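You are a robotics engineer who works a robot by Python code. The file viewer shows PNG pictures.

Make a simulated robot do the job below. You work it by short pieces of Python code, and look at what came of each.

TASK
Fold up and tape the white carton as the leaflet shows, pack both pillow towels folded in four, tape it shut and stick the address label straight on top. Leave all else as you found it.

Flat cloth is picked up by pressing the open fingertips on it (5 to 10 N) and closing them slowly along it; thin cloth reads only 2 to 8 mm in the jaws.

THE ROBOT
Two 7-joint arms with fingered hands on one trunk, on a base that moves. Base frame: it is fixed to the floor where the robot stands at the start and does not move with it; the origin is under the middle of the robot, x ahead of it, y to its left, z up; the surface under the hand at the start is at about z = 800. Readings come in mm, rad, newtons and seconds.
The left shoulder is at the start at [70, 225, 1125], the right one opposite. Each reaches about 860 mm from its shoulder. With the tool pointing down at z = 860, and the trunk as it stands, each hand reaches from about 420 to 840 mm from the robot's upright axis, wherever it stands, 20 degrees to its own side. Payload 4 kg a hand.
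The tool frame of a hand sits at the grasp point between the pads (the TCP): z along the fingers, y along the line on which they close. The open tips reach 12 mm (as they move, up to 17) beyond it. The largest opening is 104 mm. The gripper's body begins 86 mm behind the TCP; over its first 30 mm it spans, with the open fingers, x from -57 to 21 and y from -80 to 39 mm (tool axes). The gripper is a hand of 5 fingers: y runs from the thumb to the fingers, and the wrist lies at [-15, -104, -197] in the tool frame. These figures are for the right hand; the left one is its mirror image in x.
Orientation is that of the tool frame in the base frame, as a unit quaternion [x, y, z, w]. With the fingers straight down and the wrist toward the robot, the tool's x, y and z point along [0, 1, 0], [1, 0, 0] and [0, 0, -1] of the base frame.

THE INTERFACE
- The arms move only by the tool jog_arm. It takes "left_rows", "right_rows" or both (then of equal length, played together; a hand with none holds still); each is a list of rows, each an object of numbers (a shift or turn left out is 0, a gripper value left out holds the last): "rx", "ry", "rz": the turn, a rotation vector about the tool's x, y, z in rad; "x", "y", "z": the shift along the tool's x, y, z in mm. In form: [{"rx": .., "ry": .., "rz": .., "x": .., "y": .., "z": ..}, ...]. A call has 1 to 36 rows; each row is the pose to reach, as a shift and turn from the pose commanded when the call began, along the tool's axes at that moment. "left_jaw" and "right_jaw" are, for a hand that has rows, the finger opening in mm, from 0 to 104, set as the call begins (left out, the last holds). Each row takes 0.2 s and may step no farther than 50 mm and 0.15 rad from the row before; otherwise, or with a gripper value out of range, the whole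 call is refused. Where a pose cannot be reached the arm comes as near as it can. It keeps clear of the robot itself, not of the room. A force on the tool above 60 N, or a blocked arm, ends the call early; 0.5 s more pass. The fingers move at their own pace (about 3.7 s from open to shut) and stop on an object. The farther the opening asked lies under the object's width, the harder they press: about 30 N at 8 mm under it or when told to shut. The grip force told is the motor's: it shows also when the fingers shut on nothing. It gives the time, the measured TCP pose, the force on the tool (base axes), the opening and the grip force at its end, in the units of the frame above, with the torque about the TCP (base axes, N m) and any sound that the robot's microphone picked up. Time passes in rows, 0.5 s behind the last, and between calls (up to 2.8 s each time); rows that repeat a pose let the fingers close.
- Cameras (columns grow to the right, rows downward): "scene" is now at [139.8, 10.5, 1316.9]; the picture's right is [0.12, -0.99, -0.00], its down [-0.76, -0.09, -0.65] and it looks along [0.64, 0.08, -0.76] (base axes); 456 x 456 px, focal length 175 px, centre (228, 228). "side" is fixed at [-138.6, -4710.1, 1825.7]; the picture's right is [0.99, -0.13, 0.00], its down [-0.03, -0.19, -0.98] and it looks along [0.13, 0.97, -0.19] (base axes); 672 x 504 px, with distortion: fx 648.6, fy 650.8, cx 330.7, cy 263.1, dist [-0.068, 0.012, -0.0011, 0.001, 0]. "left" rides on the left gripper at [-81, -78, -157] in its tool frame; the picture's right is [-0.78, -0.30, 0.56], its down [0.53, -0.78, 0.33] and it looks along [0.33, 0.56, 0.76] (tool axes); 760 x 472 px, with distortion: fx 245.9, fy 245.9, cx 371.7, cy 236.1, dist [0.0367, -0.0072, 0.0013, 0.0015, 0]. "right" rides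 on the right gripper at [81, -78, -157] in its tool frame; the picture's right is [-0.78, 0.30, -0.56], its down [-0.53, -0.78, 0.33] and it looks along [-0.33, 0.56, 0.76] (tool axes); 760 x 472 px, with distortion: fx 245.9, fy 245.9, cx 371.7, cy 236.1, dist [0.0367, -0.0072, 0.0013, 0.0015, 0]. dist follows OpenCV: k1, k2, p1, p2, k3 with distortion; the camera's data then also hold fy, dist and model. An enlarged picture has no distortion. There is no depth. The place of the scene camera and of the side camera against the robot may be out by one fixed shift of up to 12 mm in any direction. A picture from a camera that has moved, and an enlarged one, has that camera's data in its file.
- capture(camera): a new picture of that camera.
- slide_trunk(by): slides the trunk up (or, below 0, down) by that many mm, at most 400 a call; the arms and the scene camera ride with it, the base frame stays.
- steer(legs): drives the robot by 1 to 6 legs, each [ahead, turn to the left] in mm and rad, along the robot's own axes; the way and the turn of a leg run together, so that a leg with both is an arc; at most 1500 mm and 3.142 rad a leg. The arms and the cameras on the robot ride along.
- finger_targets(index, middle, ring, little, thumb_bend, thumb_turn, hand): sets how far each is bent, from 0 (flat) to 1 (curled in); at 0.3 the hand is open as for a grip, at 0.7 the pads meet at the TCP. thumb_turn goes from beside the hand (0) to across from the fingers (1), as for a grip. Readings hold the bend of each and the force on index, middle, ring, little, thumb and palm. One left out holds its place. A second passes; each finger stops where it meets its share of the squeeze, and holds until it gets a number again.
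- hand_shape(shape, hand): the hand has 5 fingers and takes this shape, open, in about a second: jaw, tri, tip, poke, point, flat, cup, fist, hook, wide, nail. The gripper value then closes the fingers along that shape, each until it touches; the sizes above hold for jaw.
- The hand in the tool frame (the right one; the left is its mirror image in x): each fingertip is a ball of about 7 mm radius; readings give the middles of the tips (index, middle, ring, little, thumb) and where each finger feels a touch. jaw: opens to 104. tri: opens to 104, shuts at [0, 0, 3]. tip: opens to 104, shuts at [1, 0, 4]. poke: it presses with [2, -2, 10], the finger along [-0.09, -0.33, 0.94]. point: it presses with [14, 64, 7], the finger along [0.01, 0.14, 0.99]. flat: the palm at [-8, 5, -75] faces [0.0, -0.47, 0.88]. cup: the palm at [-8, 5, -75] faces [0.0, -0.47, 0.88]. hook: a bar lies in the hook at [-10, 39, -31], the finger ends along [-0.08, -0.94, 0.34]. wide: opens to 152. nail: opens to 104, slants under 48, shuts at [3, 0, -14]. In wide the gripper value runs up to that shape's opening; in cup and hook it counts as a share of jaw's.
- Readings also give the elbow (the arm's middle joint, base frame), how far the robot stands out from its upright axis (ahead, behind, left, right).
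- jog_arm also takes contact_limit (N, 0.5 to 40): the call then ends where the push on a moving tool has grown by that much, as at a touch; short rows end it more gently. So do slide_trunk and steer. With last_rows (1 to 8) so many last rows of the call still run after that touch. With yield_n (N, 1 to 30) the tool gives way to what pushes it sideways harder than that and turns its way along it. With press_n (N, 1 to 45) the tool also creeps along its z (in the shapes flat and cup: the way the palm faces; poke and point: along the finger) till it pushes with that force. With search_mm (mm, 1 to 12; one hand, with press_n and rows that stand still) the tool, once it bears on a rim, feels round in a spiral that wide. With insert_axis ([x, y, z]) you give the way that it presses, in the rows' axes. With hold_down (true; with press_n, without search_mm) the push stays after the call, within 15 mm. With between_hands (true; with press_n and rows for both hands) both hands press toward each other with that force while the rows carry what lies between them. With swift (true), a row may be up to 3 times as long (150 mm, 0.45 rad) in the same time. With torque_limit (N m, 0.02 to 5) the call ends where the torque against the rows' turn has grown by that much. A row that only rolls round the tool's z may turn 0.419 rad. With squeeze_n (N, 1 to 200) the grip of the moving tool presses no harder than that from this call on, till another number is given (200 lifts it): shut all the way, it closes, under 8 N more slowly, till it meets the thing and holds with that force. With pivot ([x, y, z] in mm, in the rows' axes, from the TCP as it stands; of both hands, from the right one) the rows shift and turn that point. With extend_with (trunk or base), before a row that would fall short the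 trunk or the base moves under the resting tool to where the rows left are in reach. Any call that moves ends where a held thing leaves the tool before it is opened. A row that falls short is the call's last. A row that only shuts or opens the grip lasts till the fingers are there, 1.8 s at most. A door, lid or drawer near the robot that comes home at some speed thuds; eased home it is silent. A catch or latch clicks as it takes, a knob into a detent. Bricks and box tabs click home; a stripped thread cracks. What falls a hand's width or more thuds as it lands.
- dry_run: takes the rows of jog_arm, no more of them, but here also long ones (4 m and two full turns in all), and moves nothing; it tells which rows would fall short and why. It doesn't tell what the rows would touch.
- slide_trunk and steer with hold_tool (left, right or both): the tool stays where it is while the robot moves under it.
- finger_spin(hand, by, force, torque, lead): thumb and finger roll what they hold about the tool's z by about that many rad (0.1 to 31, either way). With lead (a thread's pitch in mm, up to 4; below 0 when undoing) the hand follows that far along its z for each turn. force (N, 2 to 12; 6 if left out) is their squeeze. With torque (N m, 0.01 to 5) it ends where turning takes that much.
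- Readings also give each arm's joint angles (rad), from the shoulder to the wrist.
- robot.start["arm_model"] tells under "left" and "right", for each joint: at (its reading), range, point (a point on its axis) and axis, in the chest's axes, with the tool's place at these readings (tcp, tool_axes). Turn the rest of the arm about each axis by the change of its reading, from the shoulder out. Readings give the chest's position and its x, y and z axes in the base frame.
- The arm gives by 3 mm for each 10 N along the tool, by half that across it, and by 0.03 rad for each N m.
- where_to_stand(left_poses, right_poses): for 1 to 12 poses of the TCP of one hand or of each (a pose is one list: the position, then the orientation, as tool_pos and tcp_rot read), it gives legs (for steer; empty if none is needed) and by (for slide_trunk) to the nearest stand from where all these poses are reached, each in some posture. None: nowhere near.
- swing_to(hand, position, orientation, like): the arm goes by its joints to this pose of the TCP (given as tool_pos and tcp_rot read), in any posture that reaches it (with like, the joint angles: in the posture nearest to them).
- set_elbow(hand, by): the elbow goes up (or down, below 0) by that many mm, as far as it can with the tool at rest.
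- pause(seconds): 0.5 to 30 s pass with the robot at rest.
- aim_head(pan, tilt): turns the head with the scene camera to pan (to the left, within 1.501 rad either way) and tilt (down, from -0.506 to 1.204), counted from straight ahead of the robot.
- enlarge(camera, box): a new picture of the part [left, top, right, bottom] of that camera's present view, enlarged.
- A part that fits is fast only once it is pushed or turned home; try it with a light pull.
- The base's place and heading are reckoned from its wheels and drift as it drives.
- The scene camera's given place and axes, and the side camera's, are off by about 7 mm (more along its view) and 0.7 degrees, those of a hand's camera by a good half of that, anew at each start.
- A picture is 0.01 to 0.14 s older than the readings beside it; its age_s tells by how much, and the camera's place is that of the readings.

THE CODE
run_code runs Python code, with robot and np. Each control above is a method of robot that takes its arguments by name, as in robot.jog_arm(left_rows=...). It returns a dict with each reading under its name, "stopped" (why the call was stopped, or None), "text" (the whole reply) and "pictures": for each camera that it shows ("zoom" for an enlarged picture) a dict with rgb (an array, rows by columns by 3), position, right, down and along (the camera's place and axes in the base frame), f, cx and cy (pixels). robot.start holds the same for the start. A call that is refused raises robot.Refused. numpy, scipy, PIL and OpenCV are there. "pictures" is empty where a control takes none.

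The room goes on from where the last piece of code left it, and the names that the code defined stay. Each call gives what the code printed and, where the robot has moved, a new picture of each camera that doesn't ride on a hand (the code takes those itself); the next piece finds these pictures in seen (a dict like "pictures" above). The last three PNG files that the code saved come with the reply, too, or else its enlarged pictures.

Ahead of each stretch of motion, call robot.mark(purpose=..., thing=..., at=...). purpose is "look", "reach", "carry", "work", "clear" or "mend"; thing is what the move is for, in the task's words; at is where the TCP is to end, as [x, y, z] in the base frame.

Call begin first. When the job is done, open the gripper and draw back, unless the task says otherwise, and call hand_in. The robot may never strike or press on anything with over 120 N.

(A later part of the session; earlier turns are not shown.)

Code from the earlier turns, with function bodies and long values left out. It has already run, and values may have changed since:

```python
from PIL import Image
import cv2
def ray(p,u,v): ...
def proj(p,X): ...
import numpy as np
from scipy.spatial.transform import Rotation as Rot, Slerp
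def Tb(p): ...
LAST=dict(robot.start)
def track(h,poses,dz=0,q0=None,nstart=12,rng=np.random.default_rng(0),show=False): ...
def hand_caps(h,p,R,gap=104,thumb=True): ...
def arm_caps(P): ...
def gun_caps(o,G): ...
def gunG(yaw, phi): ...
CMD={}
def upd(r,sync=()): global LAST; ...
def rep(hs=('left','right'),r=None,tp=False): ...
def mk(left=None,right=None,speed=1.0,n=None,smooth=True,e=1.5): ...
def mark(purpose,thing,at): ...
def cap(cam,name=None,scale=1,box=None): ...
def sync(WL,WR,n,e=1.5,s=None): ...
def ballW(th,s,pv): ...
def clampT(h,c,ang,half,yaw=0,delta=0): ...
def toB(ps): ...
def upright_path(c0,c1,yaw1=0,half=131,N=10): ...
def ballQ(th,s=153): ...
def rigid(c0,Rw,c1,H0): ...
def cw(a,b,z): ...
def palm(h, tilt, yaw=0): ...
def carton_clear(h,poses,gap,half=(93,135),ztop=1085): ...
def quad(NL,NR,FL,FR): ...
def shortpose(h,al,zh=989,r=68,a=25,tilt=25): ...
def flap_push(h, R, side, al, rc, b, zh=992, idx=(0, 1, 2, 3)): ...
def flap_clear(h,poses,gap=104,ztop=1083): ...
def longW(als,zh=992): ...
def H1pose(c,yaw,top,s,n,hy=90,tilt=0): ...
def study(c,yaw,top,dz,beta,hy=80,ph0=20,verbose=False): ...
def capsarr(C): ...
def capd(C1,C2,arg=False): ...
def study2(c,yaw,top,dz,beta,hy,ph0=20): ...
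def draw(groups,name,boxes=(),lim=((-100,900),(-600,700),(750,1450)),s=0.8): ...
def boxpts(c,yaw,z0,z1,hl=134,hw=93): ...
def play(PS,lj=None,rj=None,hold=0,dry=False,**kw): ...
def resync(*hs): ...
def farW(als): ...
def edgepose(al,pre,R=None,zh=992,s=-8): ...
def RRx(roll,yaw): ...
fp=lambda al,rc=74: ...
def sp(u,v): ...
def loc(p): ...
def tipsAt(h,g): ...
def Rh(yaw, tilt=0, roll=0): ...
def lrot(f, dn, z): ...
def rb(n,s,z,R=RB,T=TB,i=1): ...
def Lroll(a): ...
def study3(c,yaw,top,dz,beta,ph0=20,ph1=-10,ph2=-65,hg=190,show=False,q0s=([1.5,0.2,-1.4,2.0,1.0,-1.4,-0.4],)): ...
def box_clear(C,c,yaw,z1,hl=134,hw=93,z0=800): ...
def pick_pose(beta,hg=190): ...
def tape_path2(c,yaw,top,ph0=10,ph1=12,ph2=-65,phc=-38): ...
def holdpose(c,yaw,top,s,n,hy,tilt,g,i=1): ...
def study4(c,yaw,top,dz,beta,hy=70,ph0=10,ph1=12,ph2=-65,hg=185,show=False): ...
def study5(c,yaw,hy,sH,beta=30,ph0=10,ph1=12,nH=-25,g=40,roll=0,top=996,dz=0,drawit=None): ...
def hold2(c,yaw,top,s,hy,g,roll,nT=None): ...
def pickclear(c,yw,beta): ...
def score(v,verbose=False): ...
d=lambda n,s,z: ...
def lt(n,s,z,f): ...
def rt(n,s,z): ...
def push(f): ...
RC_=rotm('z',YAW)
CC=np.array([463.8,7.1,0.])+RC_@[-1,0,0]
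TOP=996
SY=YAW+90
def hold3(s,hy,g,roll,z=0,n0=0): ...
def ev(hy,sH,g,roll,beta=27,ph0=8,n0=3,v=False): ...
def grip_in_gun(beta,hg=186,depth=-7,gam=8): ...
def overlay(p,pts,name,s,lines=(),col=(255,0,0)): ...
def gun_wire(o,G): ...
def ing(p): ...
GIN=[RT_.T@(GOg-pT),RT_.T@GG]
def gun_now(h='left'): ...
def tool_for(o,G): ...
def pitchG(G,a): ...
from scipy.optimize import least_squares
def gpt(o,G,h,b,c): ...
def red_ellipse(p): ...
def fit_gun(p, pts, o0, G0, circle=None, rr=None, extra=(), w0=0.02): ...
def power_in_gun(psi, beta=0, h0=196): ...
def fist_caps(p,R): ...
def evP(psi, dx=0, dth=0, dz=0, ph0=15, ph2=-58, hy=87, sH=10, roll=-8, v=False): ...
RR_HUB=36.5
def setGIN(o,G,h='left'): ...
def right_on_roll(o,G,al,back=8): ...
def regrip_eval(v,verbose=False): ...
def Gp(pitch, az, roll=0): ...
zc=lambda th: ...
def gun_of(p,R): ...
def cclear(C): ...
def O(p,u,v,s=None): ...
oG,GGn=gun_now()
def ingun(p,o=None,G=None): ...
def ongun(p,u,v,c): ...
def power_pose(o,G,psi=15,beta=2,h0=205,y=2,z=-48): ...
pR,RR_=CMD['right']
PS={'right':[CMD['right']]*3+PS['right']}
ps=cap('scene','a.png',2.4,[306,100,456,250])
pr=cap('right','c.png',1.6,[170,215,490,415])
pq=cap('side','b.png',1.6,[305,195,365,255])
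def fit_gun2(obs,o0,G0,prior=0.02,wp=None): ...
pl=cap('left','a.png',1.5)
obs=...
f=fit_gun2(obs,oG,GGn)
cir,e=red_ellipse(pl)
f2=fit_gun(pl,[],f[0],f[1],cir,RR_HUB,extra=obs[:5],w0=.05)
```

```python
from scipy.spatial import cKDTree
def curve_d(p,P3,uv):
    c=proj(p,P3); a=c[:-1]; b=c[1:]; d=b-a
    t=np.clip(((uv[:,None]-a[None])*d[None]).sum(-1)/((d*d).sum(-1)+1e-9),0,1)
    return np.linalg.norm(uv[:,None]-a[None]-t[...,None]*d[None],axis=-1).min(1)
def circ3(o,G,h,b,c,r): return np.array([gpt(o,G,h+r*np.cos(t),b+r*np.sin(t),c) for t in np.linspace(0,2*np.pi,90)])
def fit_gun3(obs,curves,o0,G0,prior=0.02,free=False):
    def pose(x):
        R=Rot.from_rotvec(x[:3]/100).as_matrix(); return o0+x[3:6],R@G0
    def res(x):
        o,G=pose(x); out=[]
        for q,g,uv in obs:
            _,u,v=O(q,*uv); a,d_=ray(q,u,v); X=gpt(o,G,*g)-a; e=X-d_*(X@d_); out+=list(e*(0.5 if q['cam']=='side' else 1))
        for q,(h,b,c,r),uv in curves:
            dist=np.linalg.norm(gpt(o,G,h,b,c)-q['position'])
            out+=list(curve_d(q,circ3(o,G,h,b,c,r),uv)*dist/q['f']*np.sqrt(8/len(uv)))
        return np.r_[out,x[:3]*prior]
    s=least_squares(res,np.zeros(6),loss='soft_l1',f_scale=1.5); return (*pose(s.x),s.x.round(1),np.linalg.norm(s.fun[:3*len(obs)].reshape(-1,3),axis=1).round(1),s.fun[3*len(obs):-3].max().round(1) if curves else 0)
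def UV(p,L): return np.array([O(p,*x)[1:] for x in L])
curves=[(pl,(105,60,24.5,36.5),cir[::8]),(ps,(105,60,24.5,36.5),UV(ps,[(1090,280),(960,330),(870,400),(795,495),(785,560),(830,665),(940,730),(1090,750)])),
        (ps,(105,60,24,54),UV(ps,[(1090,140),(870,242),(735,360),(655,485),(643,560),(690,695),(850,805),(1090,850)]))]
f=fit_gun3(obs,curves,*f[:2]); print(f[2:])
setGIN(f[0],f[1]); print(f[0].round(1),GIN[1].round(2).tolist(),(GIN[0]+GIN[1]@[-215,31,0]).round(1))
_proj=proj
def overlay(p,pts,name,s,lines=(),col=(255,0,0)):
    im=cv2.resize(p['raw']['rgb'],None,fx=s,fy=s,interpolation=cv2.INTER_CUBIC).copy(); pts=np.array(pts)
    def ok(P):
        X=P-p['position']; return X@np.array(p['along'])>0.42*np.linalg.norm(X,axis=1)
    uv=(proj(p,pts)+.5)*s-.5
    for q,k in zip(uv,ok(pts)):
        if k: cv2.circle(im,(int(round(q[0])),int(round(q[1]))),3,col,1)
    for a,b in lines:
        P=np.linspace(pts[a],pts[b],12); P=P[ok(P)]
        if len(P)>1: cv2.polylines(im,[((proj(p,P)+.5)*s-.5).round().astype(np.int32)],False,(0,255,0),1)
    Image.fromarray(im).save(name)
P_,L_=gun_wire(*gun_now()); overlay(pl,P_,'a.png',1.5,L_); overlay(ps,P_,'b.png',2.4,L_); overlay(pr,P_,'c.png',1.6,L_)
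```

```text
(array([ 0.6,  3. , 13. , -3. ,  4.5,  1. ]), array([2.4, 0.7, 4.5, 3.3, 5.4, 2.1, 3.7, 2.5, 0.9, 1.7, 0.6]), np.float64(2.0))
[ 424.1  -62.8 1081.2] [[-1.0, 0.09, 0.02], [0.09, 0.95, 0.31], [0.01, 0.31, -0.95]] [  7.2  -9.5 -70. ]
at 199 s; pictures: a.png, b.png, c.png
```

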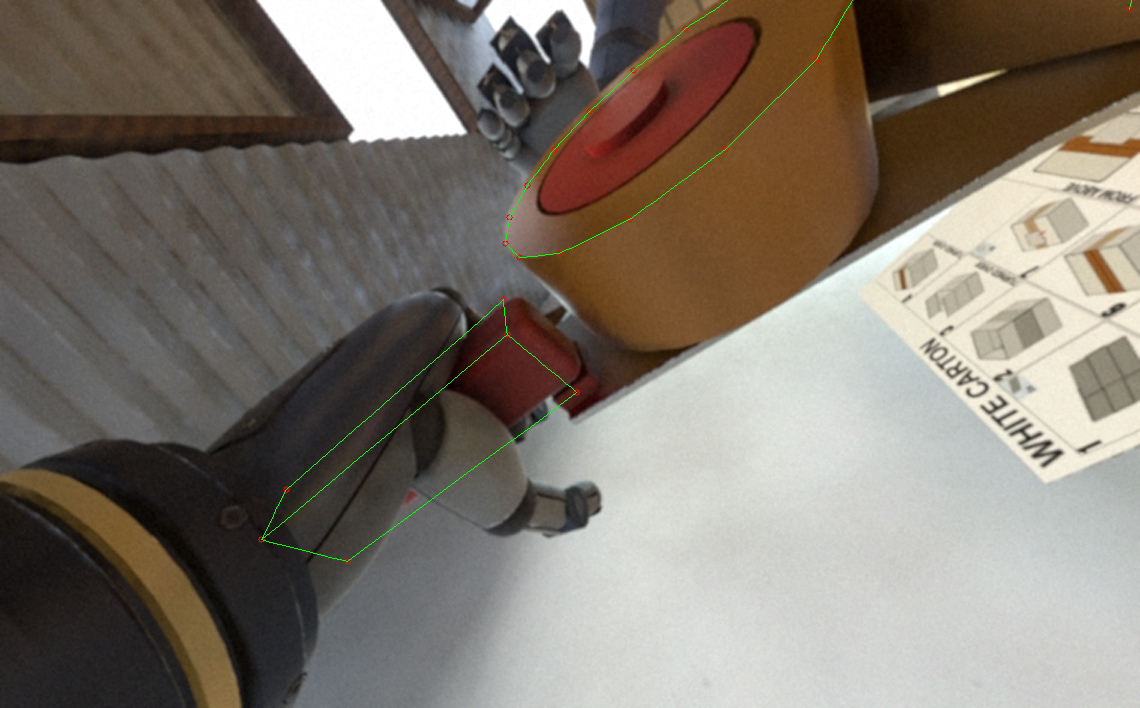

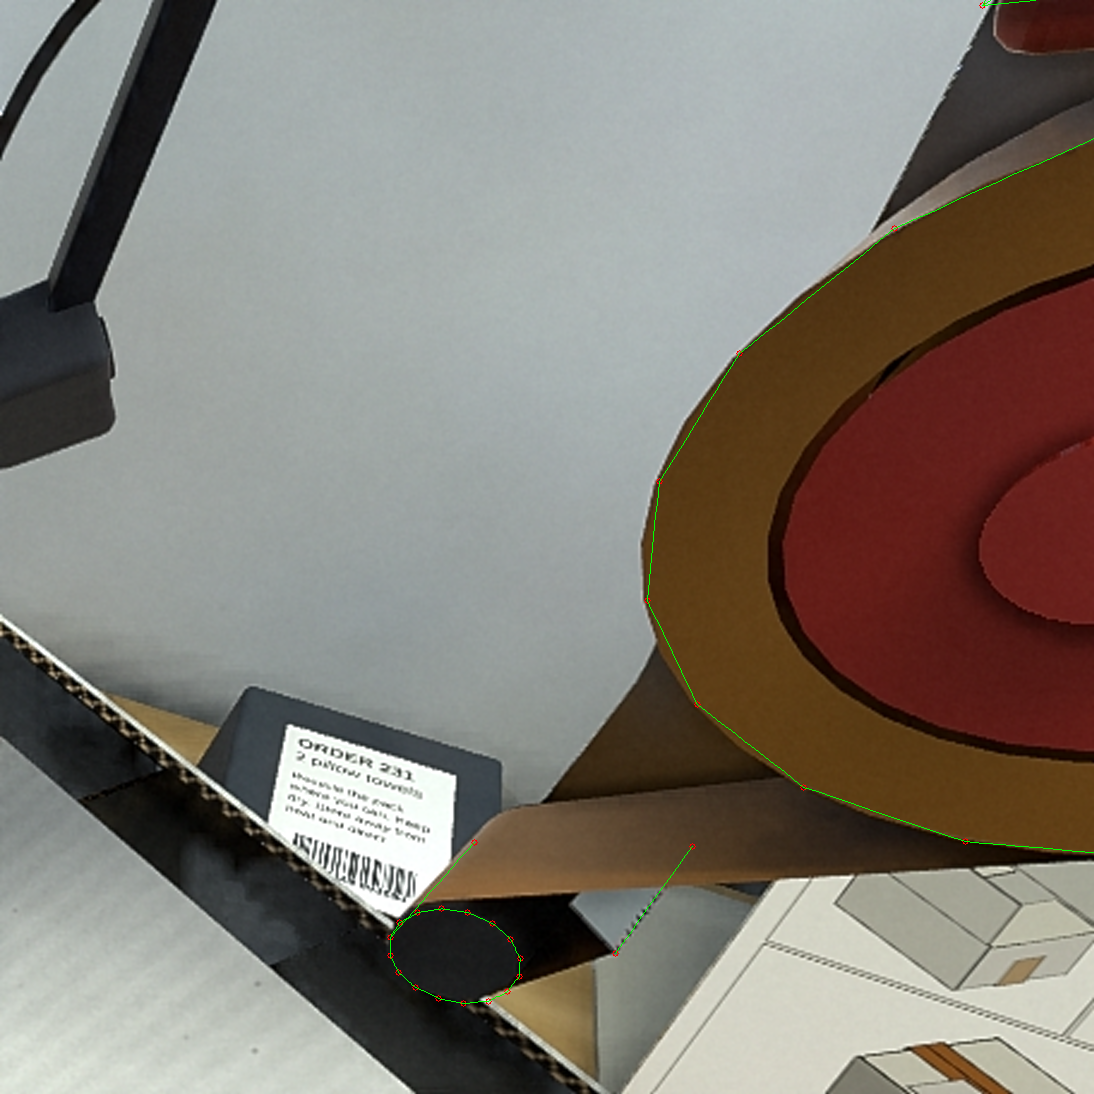

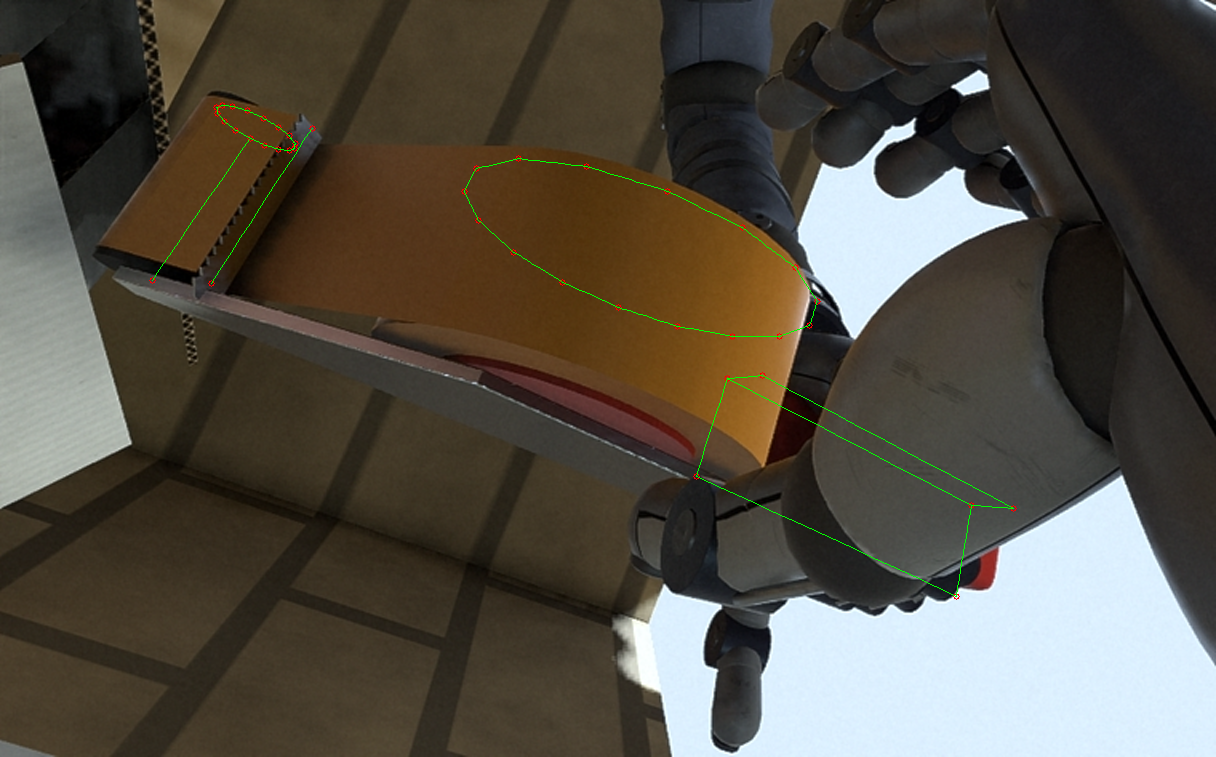

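```python
def fist_caps(p,R):
    C=hand_caps('left',p,R,0)[:4]
    for x in (-8,10,27,43):
        C+=[(p+R@a,p+R@b,r) for a,b,r in (([x,31,-70],[x,20,-26],10),([x,20,-26],[x,-10,-28],9),([x,31,-72],[x*.6+6,-45,-118],16))]
    return C+[(p+R@[0,-32,-90],p+R@[0,-38,-51],17),(p+R@[0,-38,-51],p+R@[0,-39,3],9)]
def gl(s,z,ph,n=0,dy=0): return cw(n,s,TOP+z),gunG(SY+dy,ph)[0]
def run_eval(ph0,ph1,hy,sH,roll,dz=0,v=False,ph2=-58,sw=-60):
    TP=[gl(-146,-50,ph0),gl(-146,-4,ph0),gl(-127,12,ph1),gl(sw,12,ph1),gl(30,12,ph1),gl(90,12,ph1-10),gl(130,12,-20),gl(146,-4,ph2+15),gl(146,-62,ph2),gl(146,-62,-38)]
    ps_=[tool_for(*g) for g in TP]
    Q,E,PP,m=track('left',toB(ps_),dz,q0=np.array([1.5,0.2,-1.4,2.0,1.0,-0.6,-0.8]),show=v)
    hp=hold3(sH,hy,66,roll,0,3); h2=holdpose(CC,SY,TOP,0,62,hy,22,32)
    Q2,E2,P2,m2=track('right',toB([hp,h2]),dz,q0=np.array([1.84,.75,-1.7,1.73,-.76,1.25,1.76]),show=v)
    CRr=hand_caps('right',*hp,66)+arm_caps([Tb(x) for x in P2[0]]); CR2=hand_caps('right',*h2,32)+arm_caps([Tb(x) for x in P2[1]])
    CL=[gun_caps(*TP[i])+fist_caps(*ps_[i])+arm_caps([Tb(x) for x in PP[i]]) for i in range(len(TP))]
    f=lambda C,D:(lambda d,a:(round(d),int(a[0]),int(a[1])))(*capd(C,D,True))
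    return E.max().round(),round(m,2),[f(C,CRr) for C in CL[:4]],min(f(C,CR2) for C in CL[3:]),round(min(box_clear(C[10:],CC,SY,996) for C in CL))
for ph0,hy,sH,roll in ((3,87,3,-12),(0,87,10,-16),(0,90,20,-20),(0,83,10,-12),(-3,87,25,-16)):
    print(ph0,hy,sH,roll,run_eval(ph0,8,hy,sH,roll))
run_eval(0,8,87,10,-16,v=True)
```

```text
3 87 3 -12 (np.float64(0.0), np.float64(0.49), [(10, 27, 24), (-1, 27, 24), (2, 27, 24), (-9, 27, 24)], (20, 1, 13), 57)
0 87 10 -16 (np.float64(0.0), np.float64(0.49), [(6, 27, 24), (-2, 27, 24), (3, 27, 24), (-9, 27, 24)], (20, 1, 13), 53)
0 90 20 -20 (np.float64(0.0), np.float64(0.49), [(5, 27, 24), (1, 27, 24), (7, 27, 24), (-4, 27, 24)], (19, 1, 13), 53)
0 83 10 -12 (np.float64(0.0), np.float64(0.49), [(7, 27, 24), (-4, 27, 24), (0, 27, 24), (-11, 27, 24)], (21, 1, 13), 53)
-3 87 25 -16 (np.float64(0.0), np.float64(0.49), [(5, 27, 24), (-2, 27, 24), (4, 27, 24), (-7, 27, 24)], (20, 1, 13), 49)
[1.88, 0.14, -1.68, 1.9, 1.39, 0.1, -1.2] 0.0 elb [ 385.  251. 1222.] wr [ 356.  -55. 1179.]
[2.08, 0.13, -1.73, 1.87, 1.31, 0.2, -0.93] 0.0 elb [ 360.  250. 1282.] wr [ 356.  -55. 1225.]
[2.26, 0.09, -1.81, 1.84, 1.17, 0.22, -0.72] 0.0 elb [ 328.  235. 1331.] wr [ 346.  -65. 1252.]
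[2.3, 0.19, -1.95, 1.82, 0.98, 0.4, -0.55] 0.0 elb [ 319.  270. 1338.] wr [ 394.  -19. 1252.]
[2.27, 0.31, -2.06, 1.72, 0.72, 0.61, -0.37] 0.0 elb [ 320.  310. 1324.] wr [ 460.   43. 1252.]
[2.11, 0.44, -2.02, 1.53, 0.58, 0.84, -0.22] 0.0 elb [ 337.  350. 1275.] wr [ 533.  112. 1238.]
[1.87, 0.5, -1.89, 1.23, 0.59, 1.1, -0.05] 0.0 elb [ 357.  365. 1208.] wr [ 610.  185. 1194.]
[1.59, 0.44, -1.73, 0.89, 0.7, 1.33, 0.13] 0.0 elb [ 376.  349. 1127.] wr [ 664.  237. 1096.]
[1.34, 0.3, -1.61, 0.54, 0.75, 1.51, 0.25] 0.0 elb [ 382.  304. 1051.] wr [678. 250. 975.]
[1.48, 0.45, -1.64, 0.92, 0.53, 1.32, 0.06] 0.0 elb [ 374.  351. 1097.] wr [ 657.  230. 1058.]
[1.79, 0.76, -1.64, 1.74, -0.79, 1.22, 1.66] 0.0 elb [ 317. -438. 1178.] wr [ 506. -193. 1198.]
[1.64, 0.65, -1.65, 1.15, -0.49, 1.74, 1.46] 0.0 elb [ 344. -409. 1143.] wr [ 626. -279. 1142.]
at 199 s; pictures: none, as the robot has not moved
```

```python
mark('reach','tape gun handle',CMD['left'][0])
r=upd(robot.finger_targets(thumb_bend=0.95,hand='left')); rep(['left'])
for k in ('left_bend','left_fingertips','left_touch','left_shape'): print(k,LAST[k])
P_,L_=gun_wire(*gun_now())
pl=cap('left'); overlay(pl,P_,'a.png',1.5,L_)
ps=cap('scene',None,2.4,[306,100,456,250]); overlay(ps,P_,'b.png',2.4,L_)
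pq=cap('side','c.png',1.6,[315,195,345,225])
```

```text
t 200.3 stopped: None chest z 1126.3 {}
  left tcp [ 490.8  -79.2 1295.6] err [0.3 1.2 0.8] aerr 0.012 F [-3.2 -1.   3.1] M [0.23, 0.39, 0.3] gap 24.5 grip 77.9 ff [22.3, 27.2, 13.3, 13.7, 21.7, 57.7]
    q [2.0, 0.42, -1.59, 1.84, 1.55, 0.16, -0.98] elb [ 273.  408. 1254.]
  >> stops so far: 1, the hardest at 68 N
left_bend [0.94, 0.94, 0.93, 0.91, 0.84, 1.0]
left_fingertips [[-4.6, -11.6, -47.0], [9.1, -13.2, -46.5], [22.9, -18.8, -49.5], [33.4, -18.8, -49.0], [2.4, 8.4, -14.3]]
left_touch [[-2.7, -14.3, -47.1], [8.1, -14.3, -46.8], [24.7, -19.8, -51.2], [32.0, -18.6, -50.6], [-1.0, -19.0, -55.5]]
left_shape fingers
at 200 s; pictures: scene, side, a.png, b.png, c.png
```

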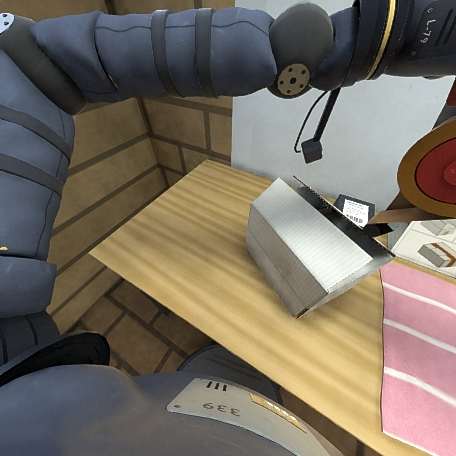

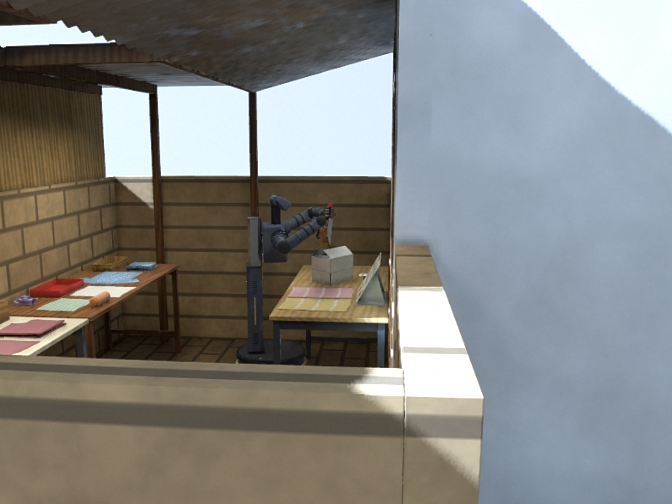

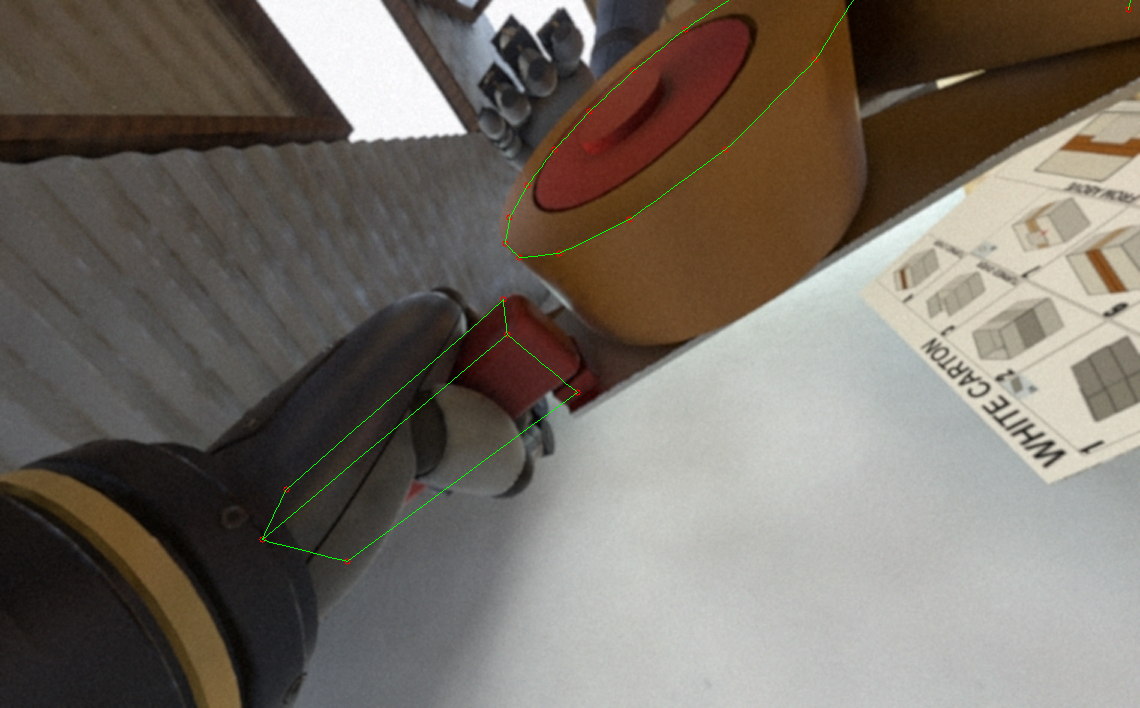

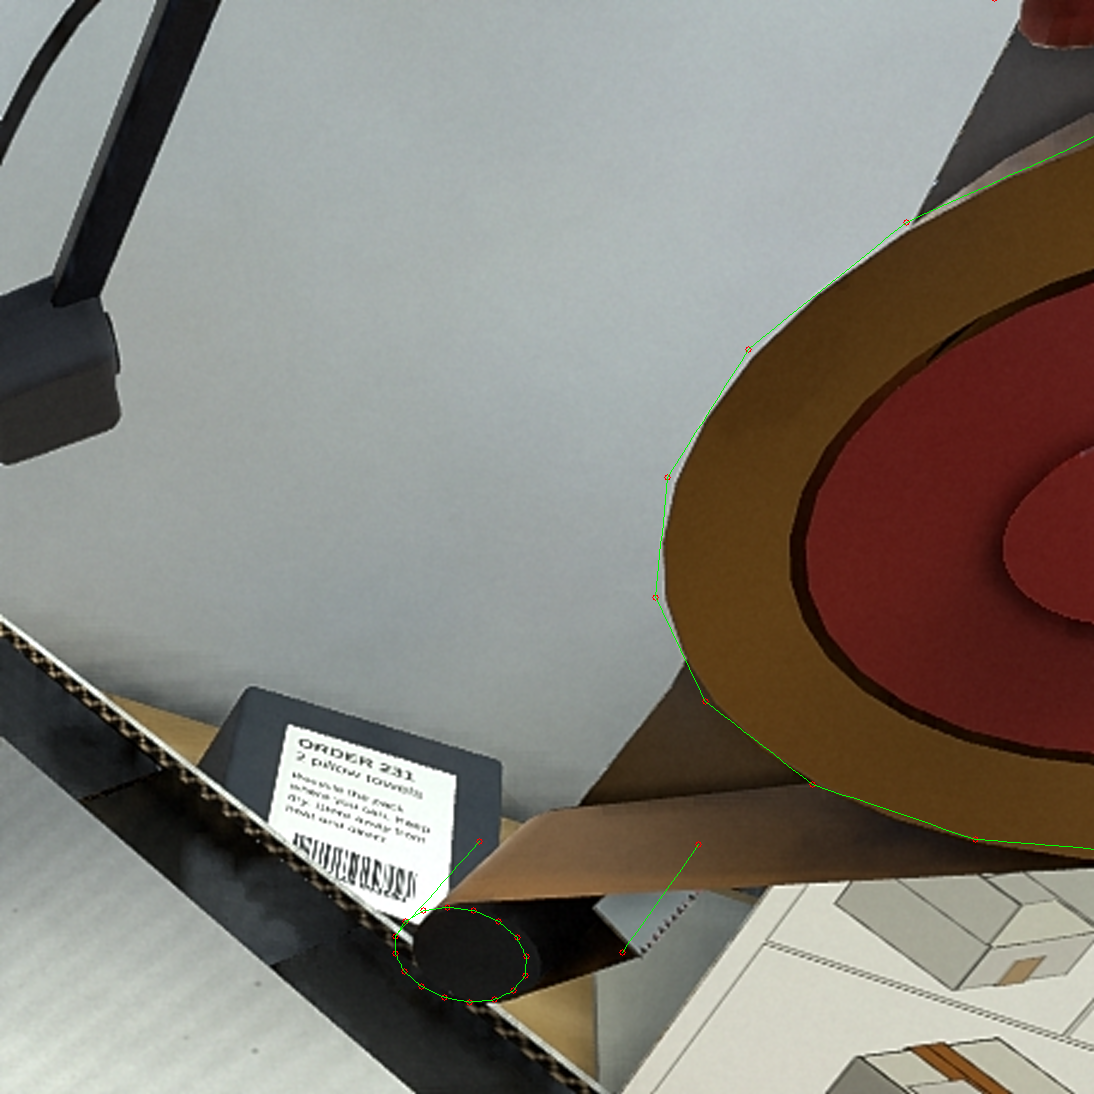

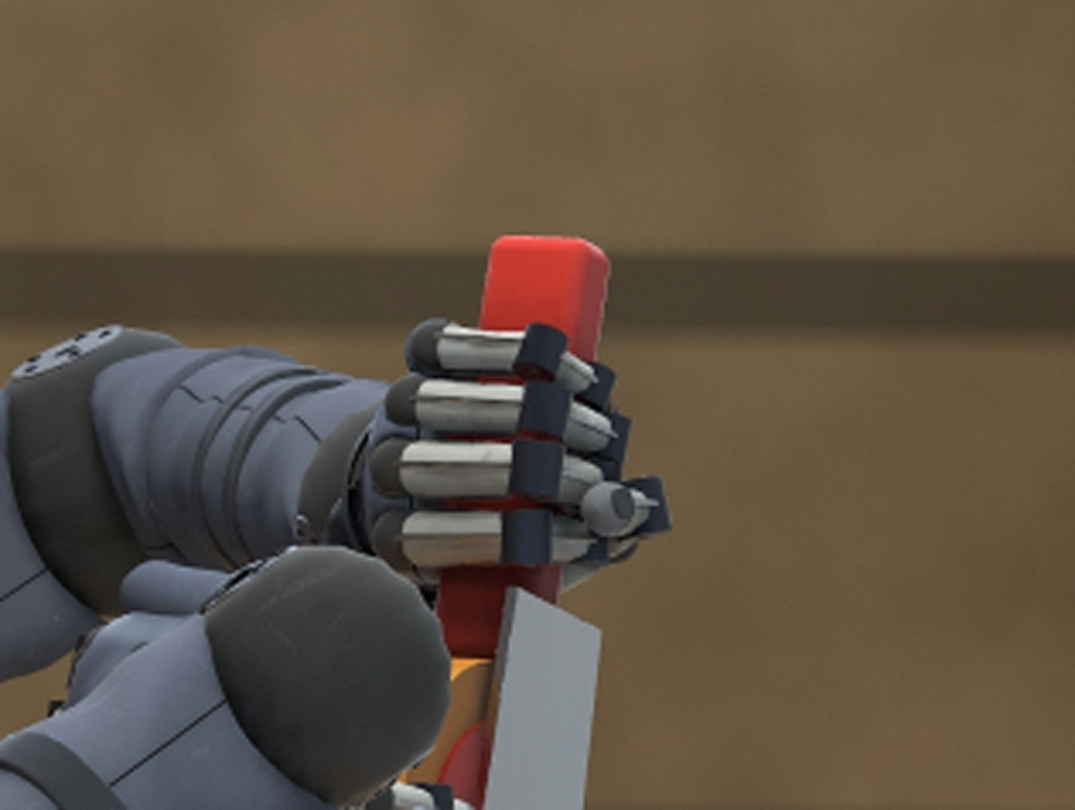

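```python
rc=robot.capture(camera='left'); print([ (k,rc[k]) for k in rc if k.startswith('left_') and ('force' in k or 'bend' in k)], rc.get('t'))
pl=cap('left'); cir,e=red_ellipse(pl)
ps=cap('scene','b.png',2.4,[306,100,456,250])
pr=cap('right','c.png',1.6,[170,215,490,415]); pr['S']=1.6
pq=cap('side','a.png',1.6,[305,195,365,255])
```

```text
[] None
at 200 s; pictures: b.png, c.png, a.png
```

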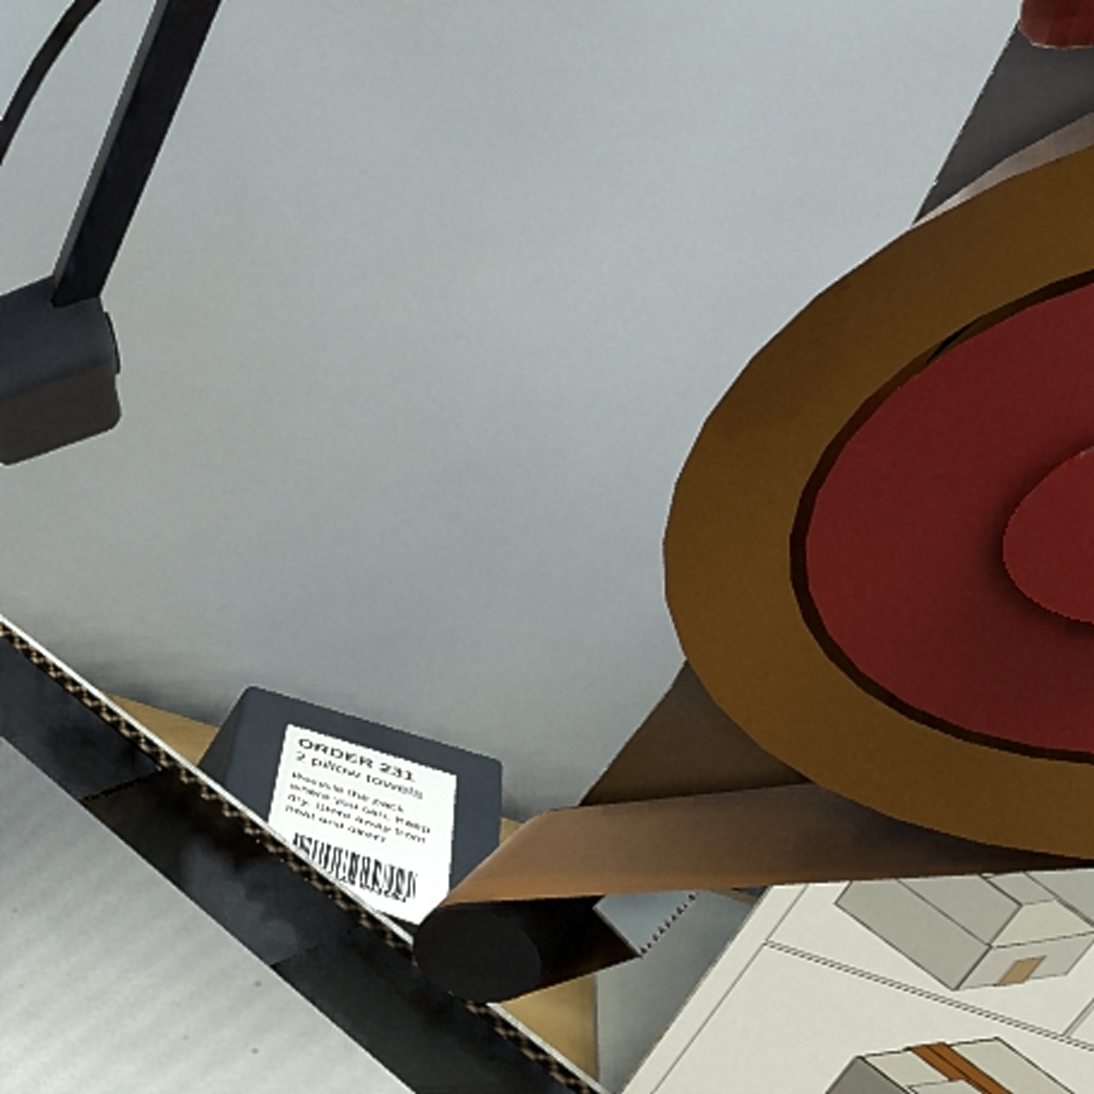

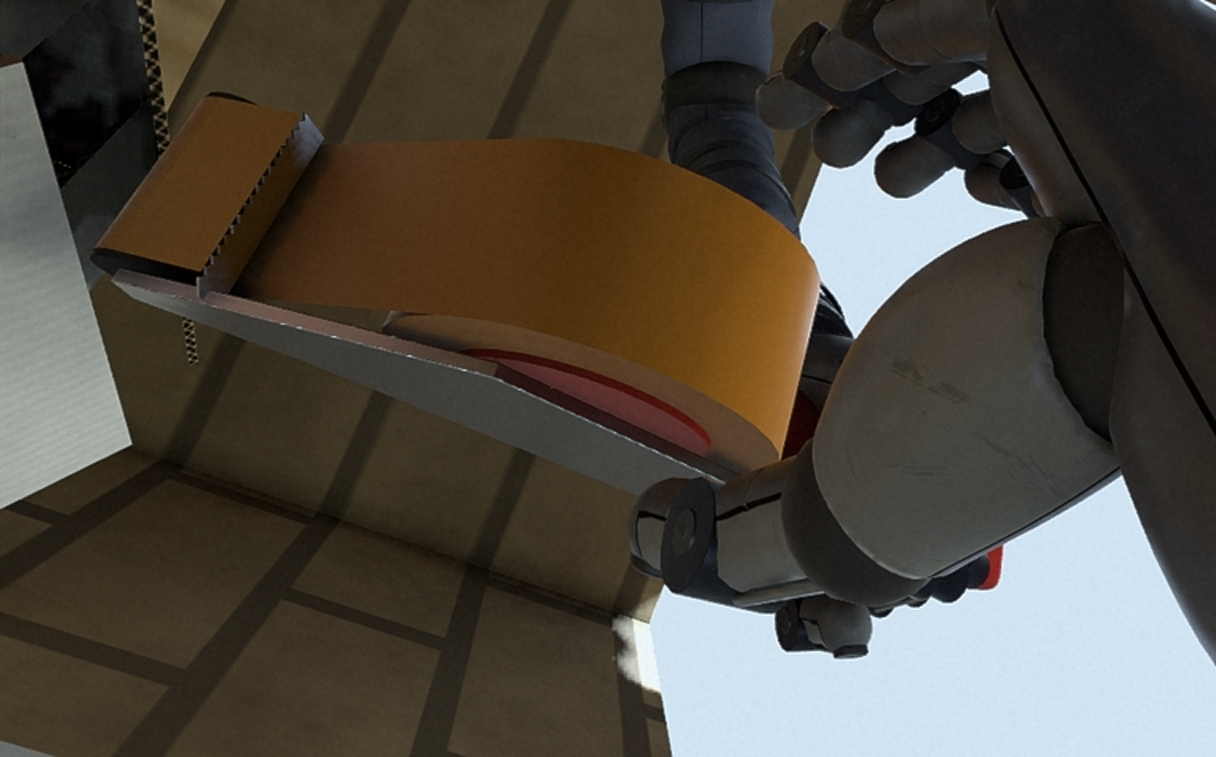

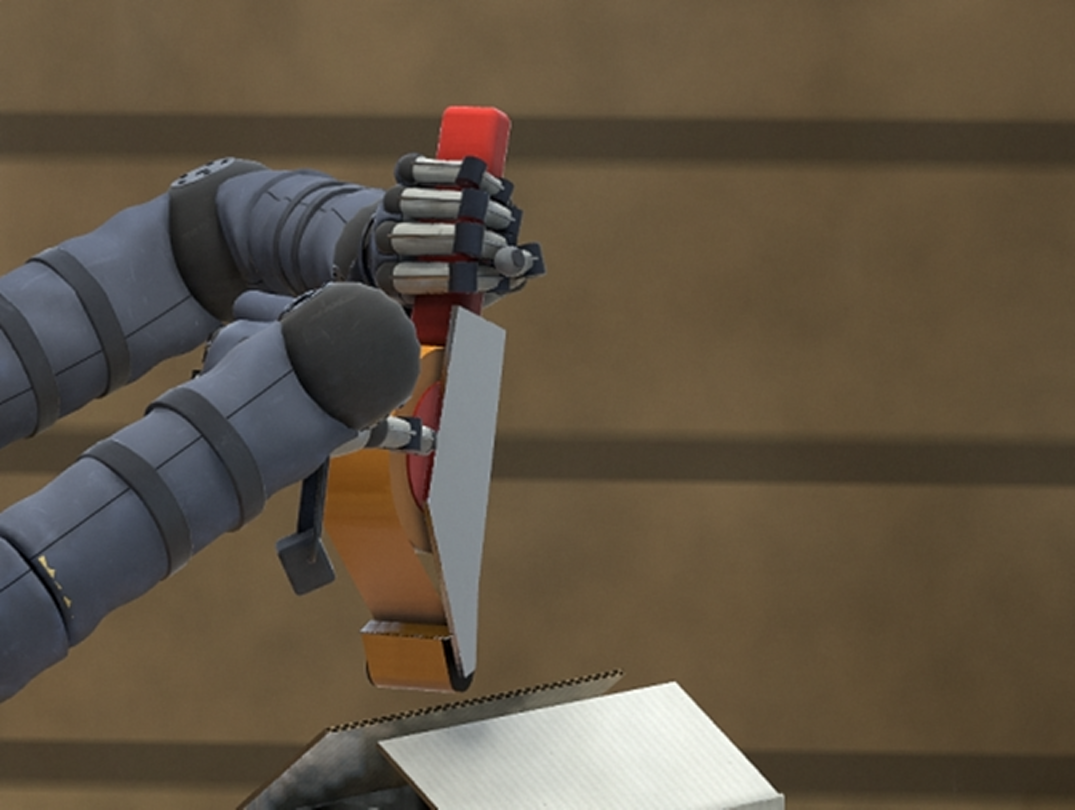

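```python
obs=[(ps,(0,0,26),(476,953)),(ps,(12,25,24),(641,955)),(pr,(12,25,24),(305,114)),(pr,(12,25,-24),(202,276)),(pr,(77,56,-29.5),(496,377)),
     (pq,(12,25,24),(362,631)),(pq,(12,25,-24),(446,639)),(pq,(77,56,-29.5),(429,506)),(pq,(181,16,-29.5),(504,330)),(pq,(181,64,-29.5),(456,308)),(pq,(293,31,0),(476,111))]
curves=[(pl,(105,60,24.5,36.5),cir[::8]),(ps,(105,60,24,54),UV(ps,[(1090,146),(916,222),(752,360),(680,480),(665,560),(712,698),(870,812),(1090,858)]))]
f=fit_gun3(obs,curves,*gun_now()); print(f[2:]); setGIN(f[0],f[1]); print(loc(f[0]).round(1),GIN[1].round(2).tolist(),(GIN[0]+GIN[1]@[-215,31,0]).round(1))
def fist_caps(p,R):
    C=hand_caps('left',p,R,0)[:4]
    for x in (-8,10,27,43):
        C+=[(p+R@a,p+R@b,r) for a,b,r in (([x,31,-70],[x,20,-26],10),([x,20,-26],[x,-10,-28],9),([x,31,-72],[x*.6+6,-45,-118],16))]
    return C+[(p+R@[0,-32,-90],p+R@[0,-30,-50],17),(p+R@[0,-14,-18],p+R@[2,8,-14],9)]
for ph0,hy,sH,roll in ((3,87,3,-12),(0,87,10,-16),(0,90,20,-20),(0,92,10,-12),(-3,90,25,-16)):
    print(ph0,hy,sH,roll,run_eval(ph0,8,hy,sH,roll))
```

```text
(array([-2.1, -1.3, -5.9,  0. , -4.9,  0.7]), array([2.3, 0.6, 4.3, 3.3, 5.5, 2.2, 3.3, 2.1, 0.9, 1.6, 0.6]), np.float64(1.9))
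[  11.   -84.8 1082.9] [[-0.99, 0.11, 0.01], [0.11, 0.96, 0.25], [0.02, 0.25, -0.97]] [  7.   -8.2 -69.6]
3 87 3 -12 (np.float64(0.0), np.float64(0.44), [(31, 12, 7), (27, 27, 24), (28, 27, 24), (18, 27, 24)], (20, 1, 13), 59)
0 87 10 -16 (np.float64(0.0), np.float64(0.44), [(26, 12, 7), (26, 27, 24), (29, 27, 24), (18, 27, 24)], (20, 1, 13), 55)
0 90 20 -20 (np.float64(0.0), np.float64(0.44), [(30, 12, 7), (29, 27, 24), (32, 27, 24), (21, 27, 24)], (19, 1, 13), 55)
0 92 10 -12 (np.float64(0.0), np.float64(0.44), [(29, 12, 7), (28, 27, 24), (31, 27, 24), (21, 27, 24)], (19, 1, 13), 55)
-3 90 25 -16 (np.float64(0.0), np.float64(0.46), [(32, 27, 24), (27, 27, 24), (32, 27, 24), (22, 27, 24)], (19, 1, 13), 51)
at 200 s; pictures: none, as the robot has not moved
```

```python
H1=lambda z:hold3(15,90,66,-14,z,2)
print([loc(H1(0)[0]+H1(0)[1]@t).round() for t in tipsAt('right',66)],(RC_.T@H1(0)[1][:,2]).round(2))
o0,G0=gun_now(); pR,RR_=CMD['right']; Sr=Slerp([0,1],Rot.from_matrix([RR_,H1(0)[1]]))
Gs=gunG(SY,2)[0]; Sg=Slerp([0,1],Rot.from_matrix([G0,Gs]))
WL=[tool_for(cw(5,-88,1086),Sg(.05).as_matrix()),tool_for(cw(0,-125,1085),Sg(.4).as_matrix()),tool_for(cw(0,-172,1055),Sg(.9).as_matrix()),tool_for(cw(0,-175,985),Gs),tool_for(cw(0,-165,944),Gs)]
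WR=[(cw(125,-170,1190),Sr(.25).as_matrix()),(cw(160,-80,1140),Sr(.6).as_matrix()),(cw(130,10,1100),Sr(.9).as_matrix()),(H1(78)[0]+RC_@[55,5,0],H1(0)[1]),H1(60)]
PS=sync(WL,WR,20)
def check2(PS,lc,rg,show=True):
    QL,EL,PL_,mL=track('left',toB(PS['left']),q0=np.array(LAST['left_joint angles'])); QR,ER,PR_,mR=track('right',toB(PS['right']),q0=np.array(LAST['right_joint angles']))
    print('L',QL[-1].round(2).tolist(),EL.max().round(1),round(mL,2),'R',QR[-1].round(2).tolist(),ER.max().round(1),round(mR,2))
    out=[capd(lc(a)+arm_caps([Tb(x) for x in P]),hand_caps('right',*b,rg)+arm_caps([Tb(x) for x in P2]),True) for a,b,P,P2 in zip(PS['left'],PS['right'],PL_,PR_)]
    print([(round(d),int(a[0]),int(a[1])) for d,a in out])
lc=lambda x:gun_caps(*gun_of(*x))+fist_caps(*x)
check2(PS,lc,66)
print([cclear(lc(x)) for x in PS['left']]); print([cclear(hand_caps('right',*x,66)) for x in PS['right']])
play(PS,dry=True);
```

```text
[array([ -38.,   12., 1003.]), array([ -38.,   29., 1007.]), array([ -39.,   44., 1014.]), array([ -39.,   55., 1033.]), array([  42.,   18., 1003.])] [-0.   0.2 -1. ]
L [1.67, 0.07, -1.47, 1.93, 0.94, -0.23, -0.9] 0.0 0.45 R [1.86, 0.68, -1.58, 1.62, -0.71, 1.39, 1.68] 0.0 0.35
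[(20, 4, 8), (23, 4, 8), (22, 4, 12), (29, 4, 12), (38, 4, 13), (50, 4, 14), (64, 5, 6), (72, 7, 6), (85, 8, 6), (62, 4, 23), (22, 4, 23), (0, 4, 23), (-2, 4, 23), (4, 3, 23), (13, 3, 23), (15, 17, 23), (15, 20, 23), (18, 23, 23), (22, 23, 23), (24, 23, 23)]
[21, 23, 24, 24, 24, 23, 23, 23, 21, 20, 26, 26, 29, 30, 30, 29, 28, 25, 21, 19]
[164, 159, 153, 146, 140, 132, 126, 118, 107, 93, 79, 67, 51, 35, 26, 22, 18, 13, 8, 8]
dry 20 rows: every row is in reach
at 200 s; pictures: scene, side
```

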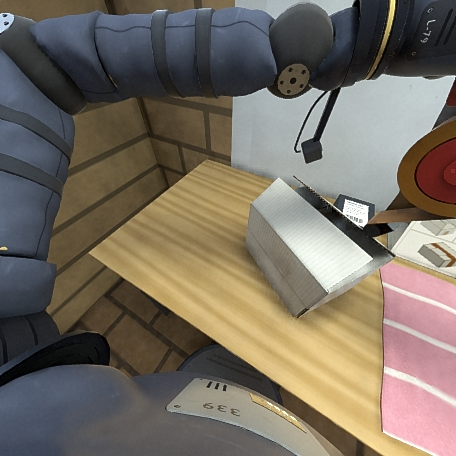

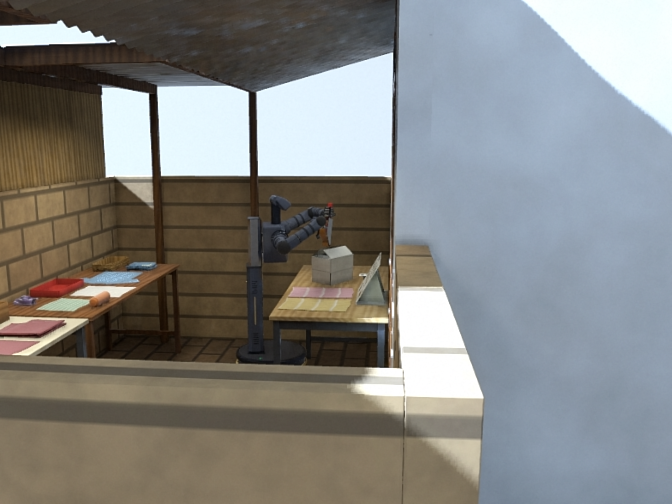

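```python
Gf=gunG(SY,-15)[0]; Gm=gunG(SY,-6)[0]
WL=[tool_for(cw(5,-92,1086),G0),tool_for(cw(0,-140,1082),Gf),tool_for(cw(0,-172,1040),Gf),tool_for(cw(0,-170,975),Gm),tool_for(cw(0,-162,946),Gs),tool_for(cw(0,-162,944),Gs)]
WR=[(cw(125,-175,1190),Sr(.25).as_matrix()),(cw(175,-120,1150),Sr(.55).as_matrix()),(cw(175,-40,1115),Sr(.85).as_matrix()),(cw(135,10,1090),Sr(.97).as_matrix()),(H1(76)[0]+RC_@[50,3,0],H1(0)[1]),H1(60)]
PS=sync(WL,WR,21,s=[0,1.1,2,2.8,3.6,4.4,5.2])
check2(PS,lc,66)
print([cclear(lc(x)) for x in PS['left']]); print([cclear(hand_caps('right',*x,66)) for x in PS['right']])
```

```text
L [1.66, 0.08, -1.47, 1.93, 0.97, -0.23, -0.94] 0.0 0.48 R [1.87, 0.68, -1.59, 1.62, -0.7, 1.39, 1.68] 0.0 0.24
[(20, 4, 8), (23, 4, 8), (22, 4, 12), (27, 4, 12), (37, 4, 13), (49, 4, 13), (68, 5, 6), (83, 27, 18), (91, 27, 19), (88, 4, 23), (59, 4, 23), (43, 4, 23), (38, 4, 23), (38, 3, 23), (39, 3, 23), (32, 20, 23), (25, 23, 23), (25, 23, 23), (25, 23, 23), (26, 23, 23), (27, 23, 23)]
[21, 23, 24, 24, 24, 23, 22, 21, 19, 17, 23, 26, 26, 25, 23, 23, 19, 16, 16, 16, 16]
[164, 160, 155, 150, 145, 139, 136, 134, 133, 125, 113, 97, 82, 69, 53, 30, 23, 19, 14, 9, 8]
at 200 s; pictures: none, as the robot has not moved
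```

```python
mark('carry','tape gun',PS['left'][-1][0])
r=play(PS,rj=66); rep(tp=True)
P_,L_=gun_wire(*gun_now())
ps=cap('scene',None,2.4,[206,130,456,380]); overlay(ps,P_,'a.png',2.4,L_)
pr=cap('right'); overlay(pr,P_,'b.png',1.5,L_)
pq=cap('side',None,1.6,[290,210,370,290]); overlay(pq,P_,'c.png',1.6,L_)
```

```text
t 204.9 stopped: None chest z 1127.0 {}
  left tcp [ 391.1 -214.2 1149.9] err [1.6 0.3 1.9] aerr 0.005 F [-3.5 -1.3 -0.7] M [0.31, 0.27, 0.3] gap 24.5 grip 78.0 ff [22.6, 27.0, 13.3, 13.4, 20.7, 59.3]
    q [1.58, 0.07, -1.4, 1.93, 1.06, -0.3, -1.1] elb [ 345.  307. 1134.]
    tips [[369.2, -170.8, 1147.9], [369.5, -171.6, 1161.7], [370.5, -167.1, 1176.2], [369.9, -168.6, 1186.6], [375.2, -209.1, 1151.4]]
  right tcp [ 474.2   20.2 1066.3] err [-0.  -0.5 -0.7] aerr 0.008 F [ 1.2 -1.6 -0.1] M [0.35, 0.33, 0.02] gap 66.1 grip 0.0 ff [0.0, 0.1, 0.0, 0.1, 0.0, 0.0]
    q [1.97, 0.68, -1.73, 1.63, -0.63, 1.33, 1.61] elb [ 399. -342. 1229.]
    tips [[438.2, 38.9, 1061.8], [447.6, 52.4, 1065.7], [455.2, 66.3, 1072.8], [460.2, 74.9, 1089.6], [507.5, -1.6, 1062.7]]
  >> left joints allow a turn about the tool's z of: [1.745, -1.047]
  >> right joints allow a turn about the tool's z of: [1.222, -0.873]
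  >> stops so far: 1, the hardest at 68 N
at 205 s; pictures: scene, side, a.png, b.png, c.png
```

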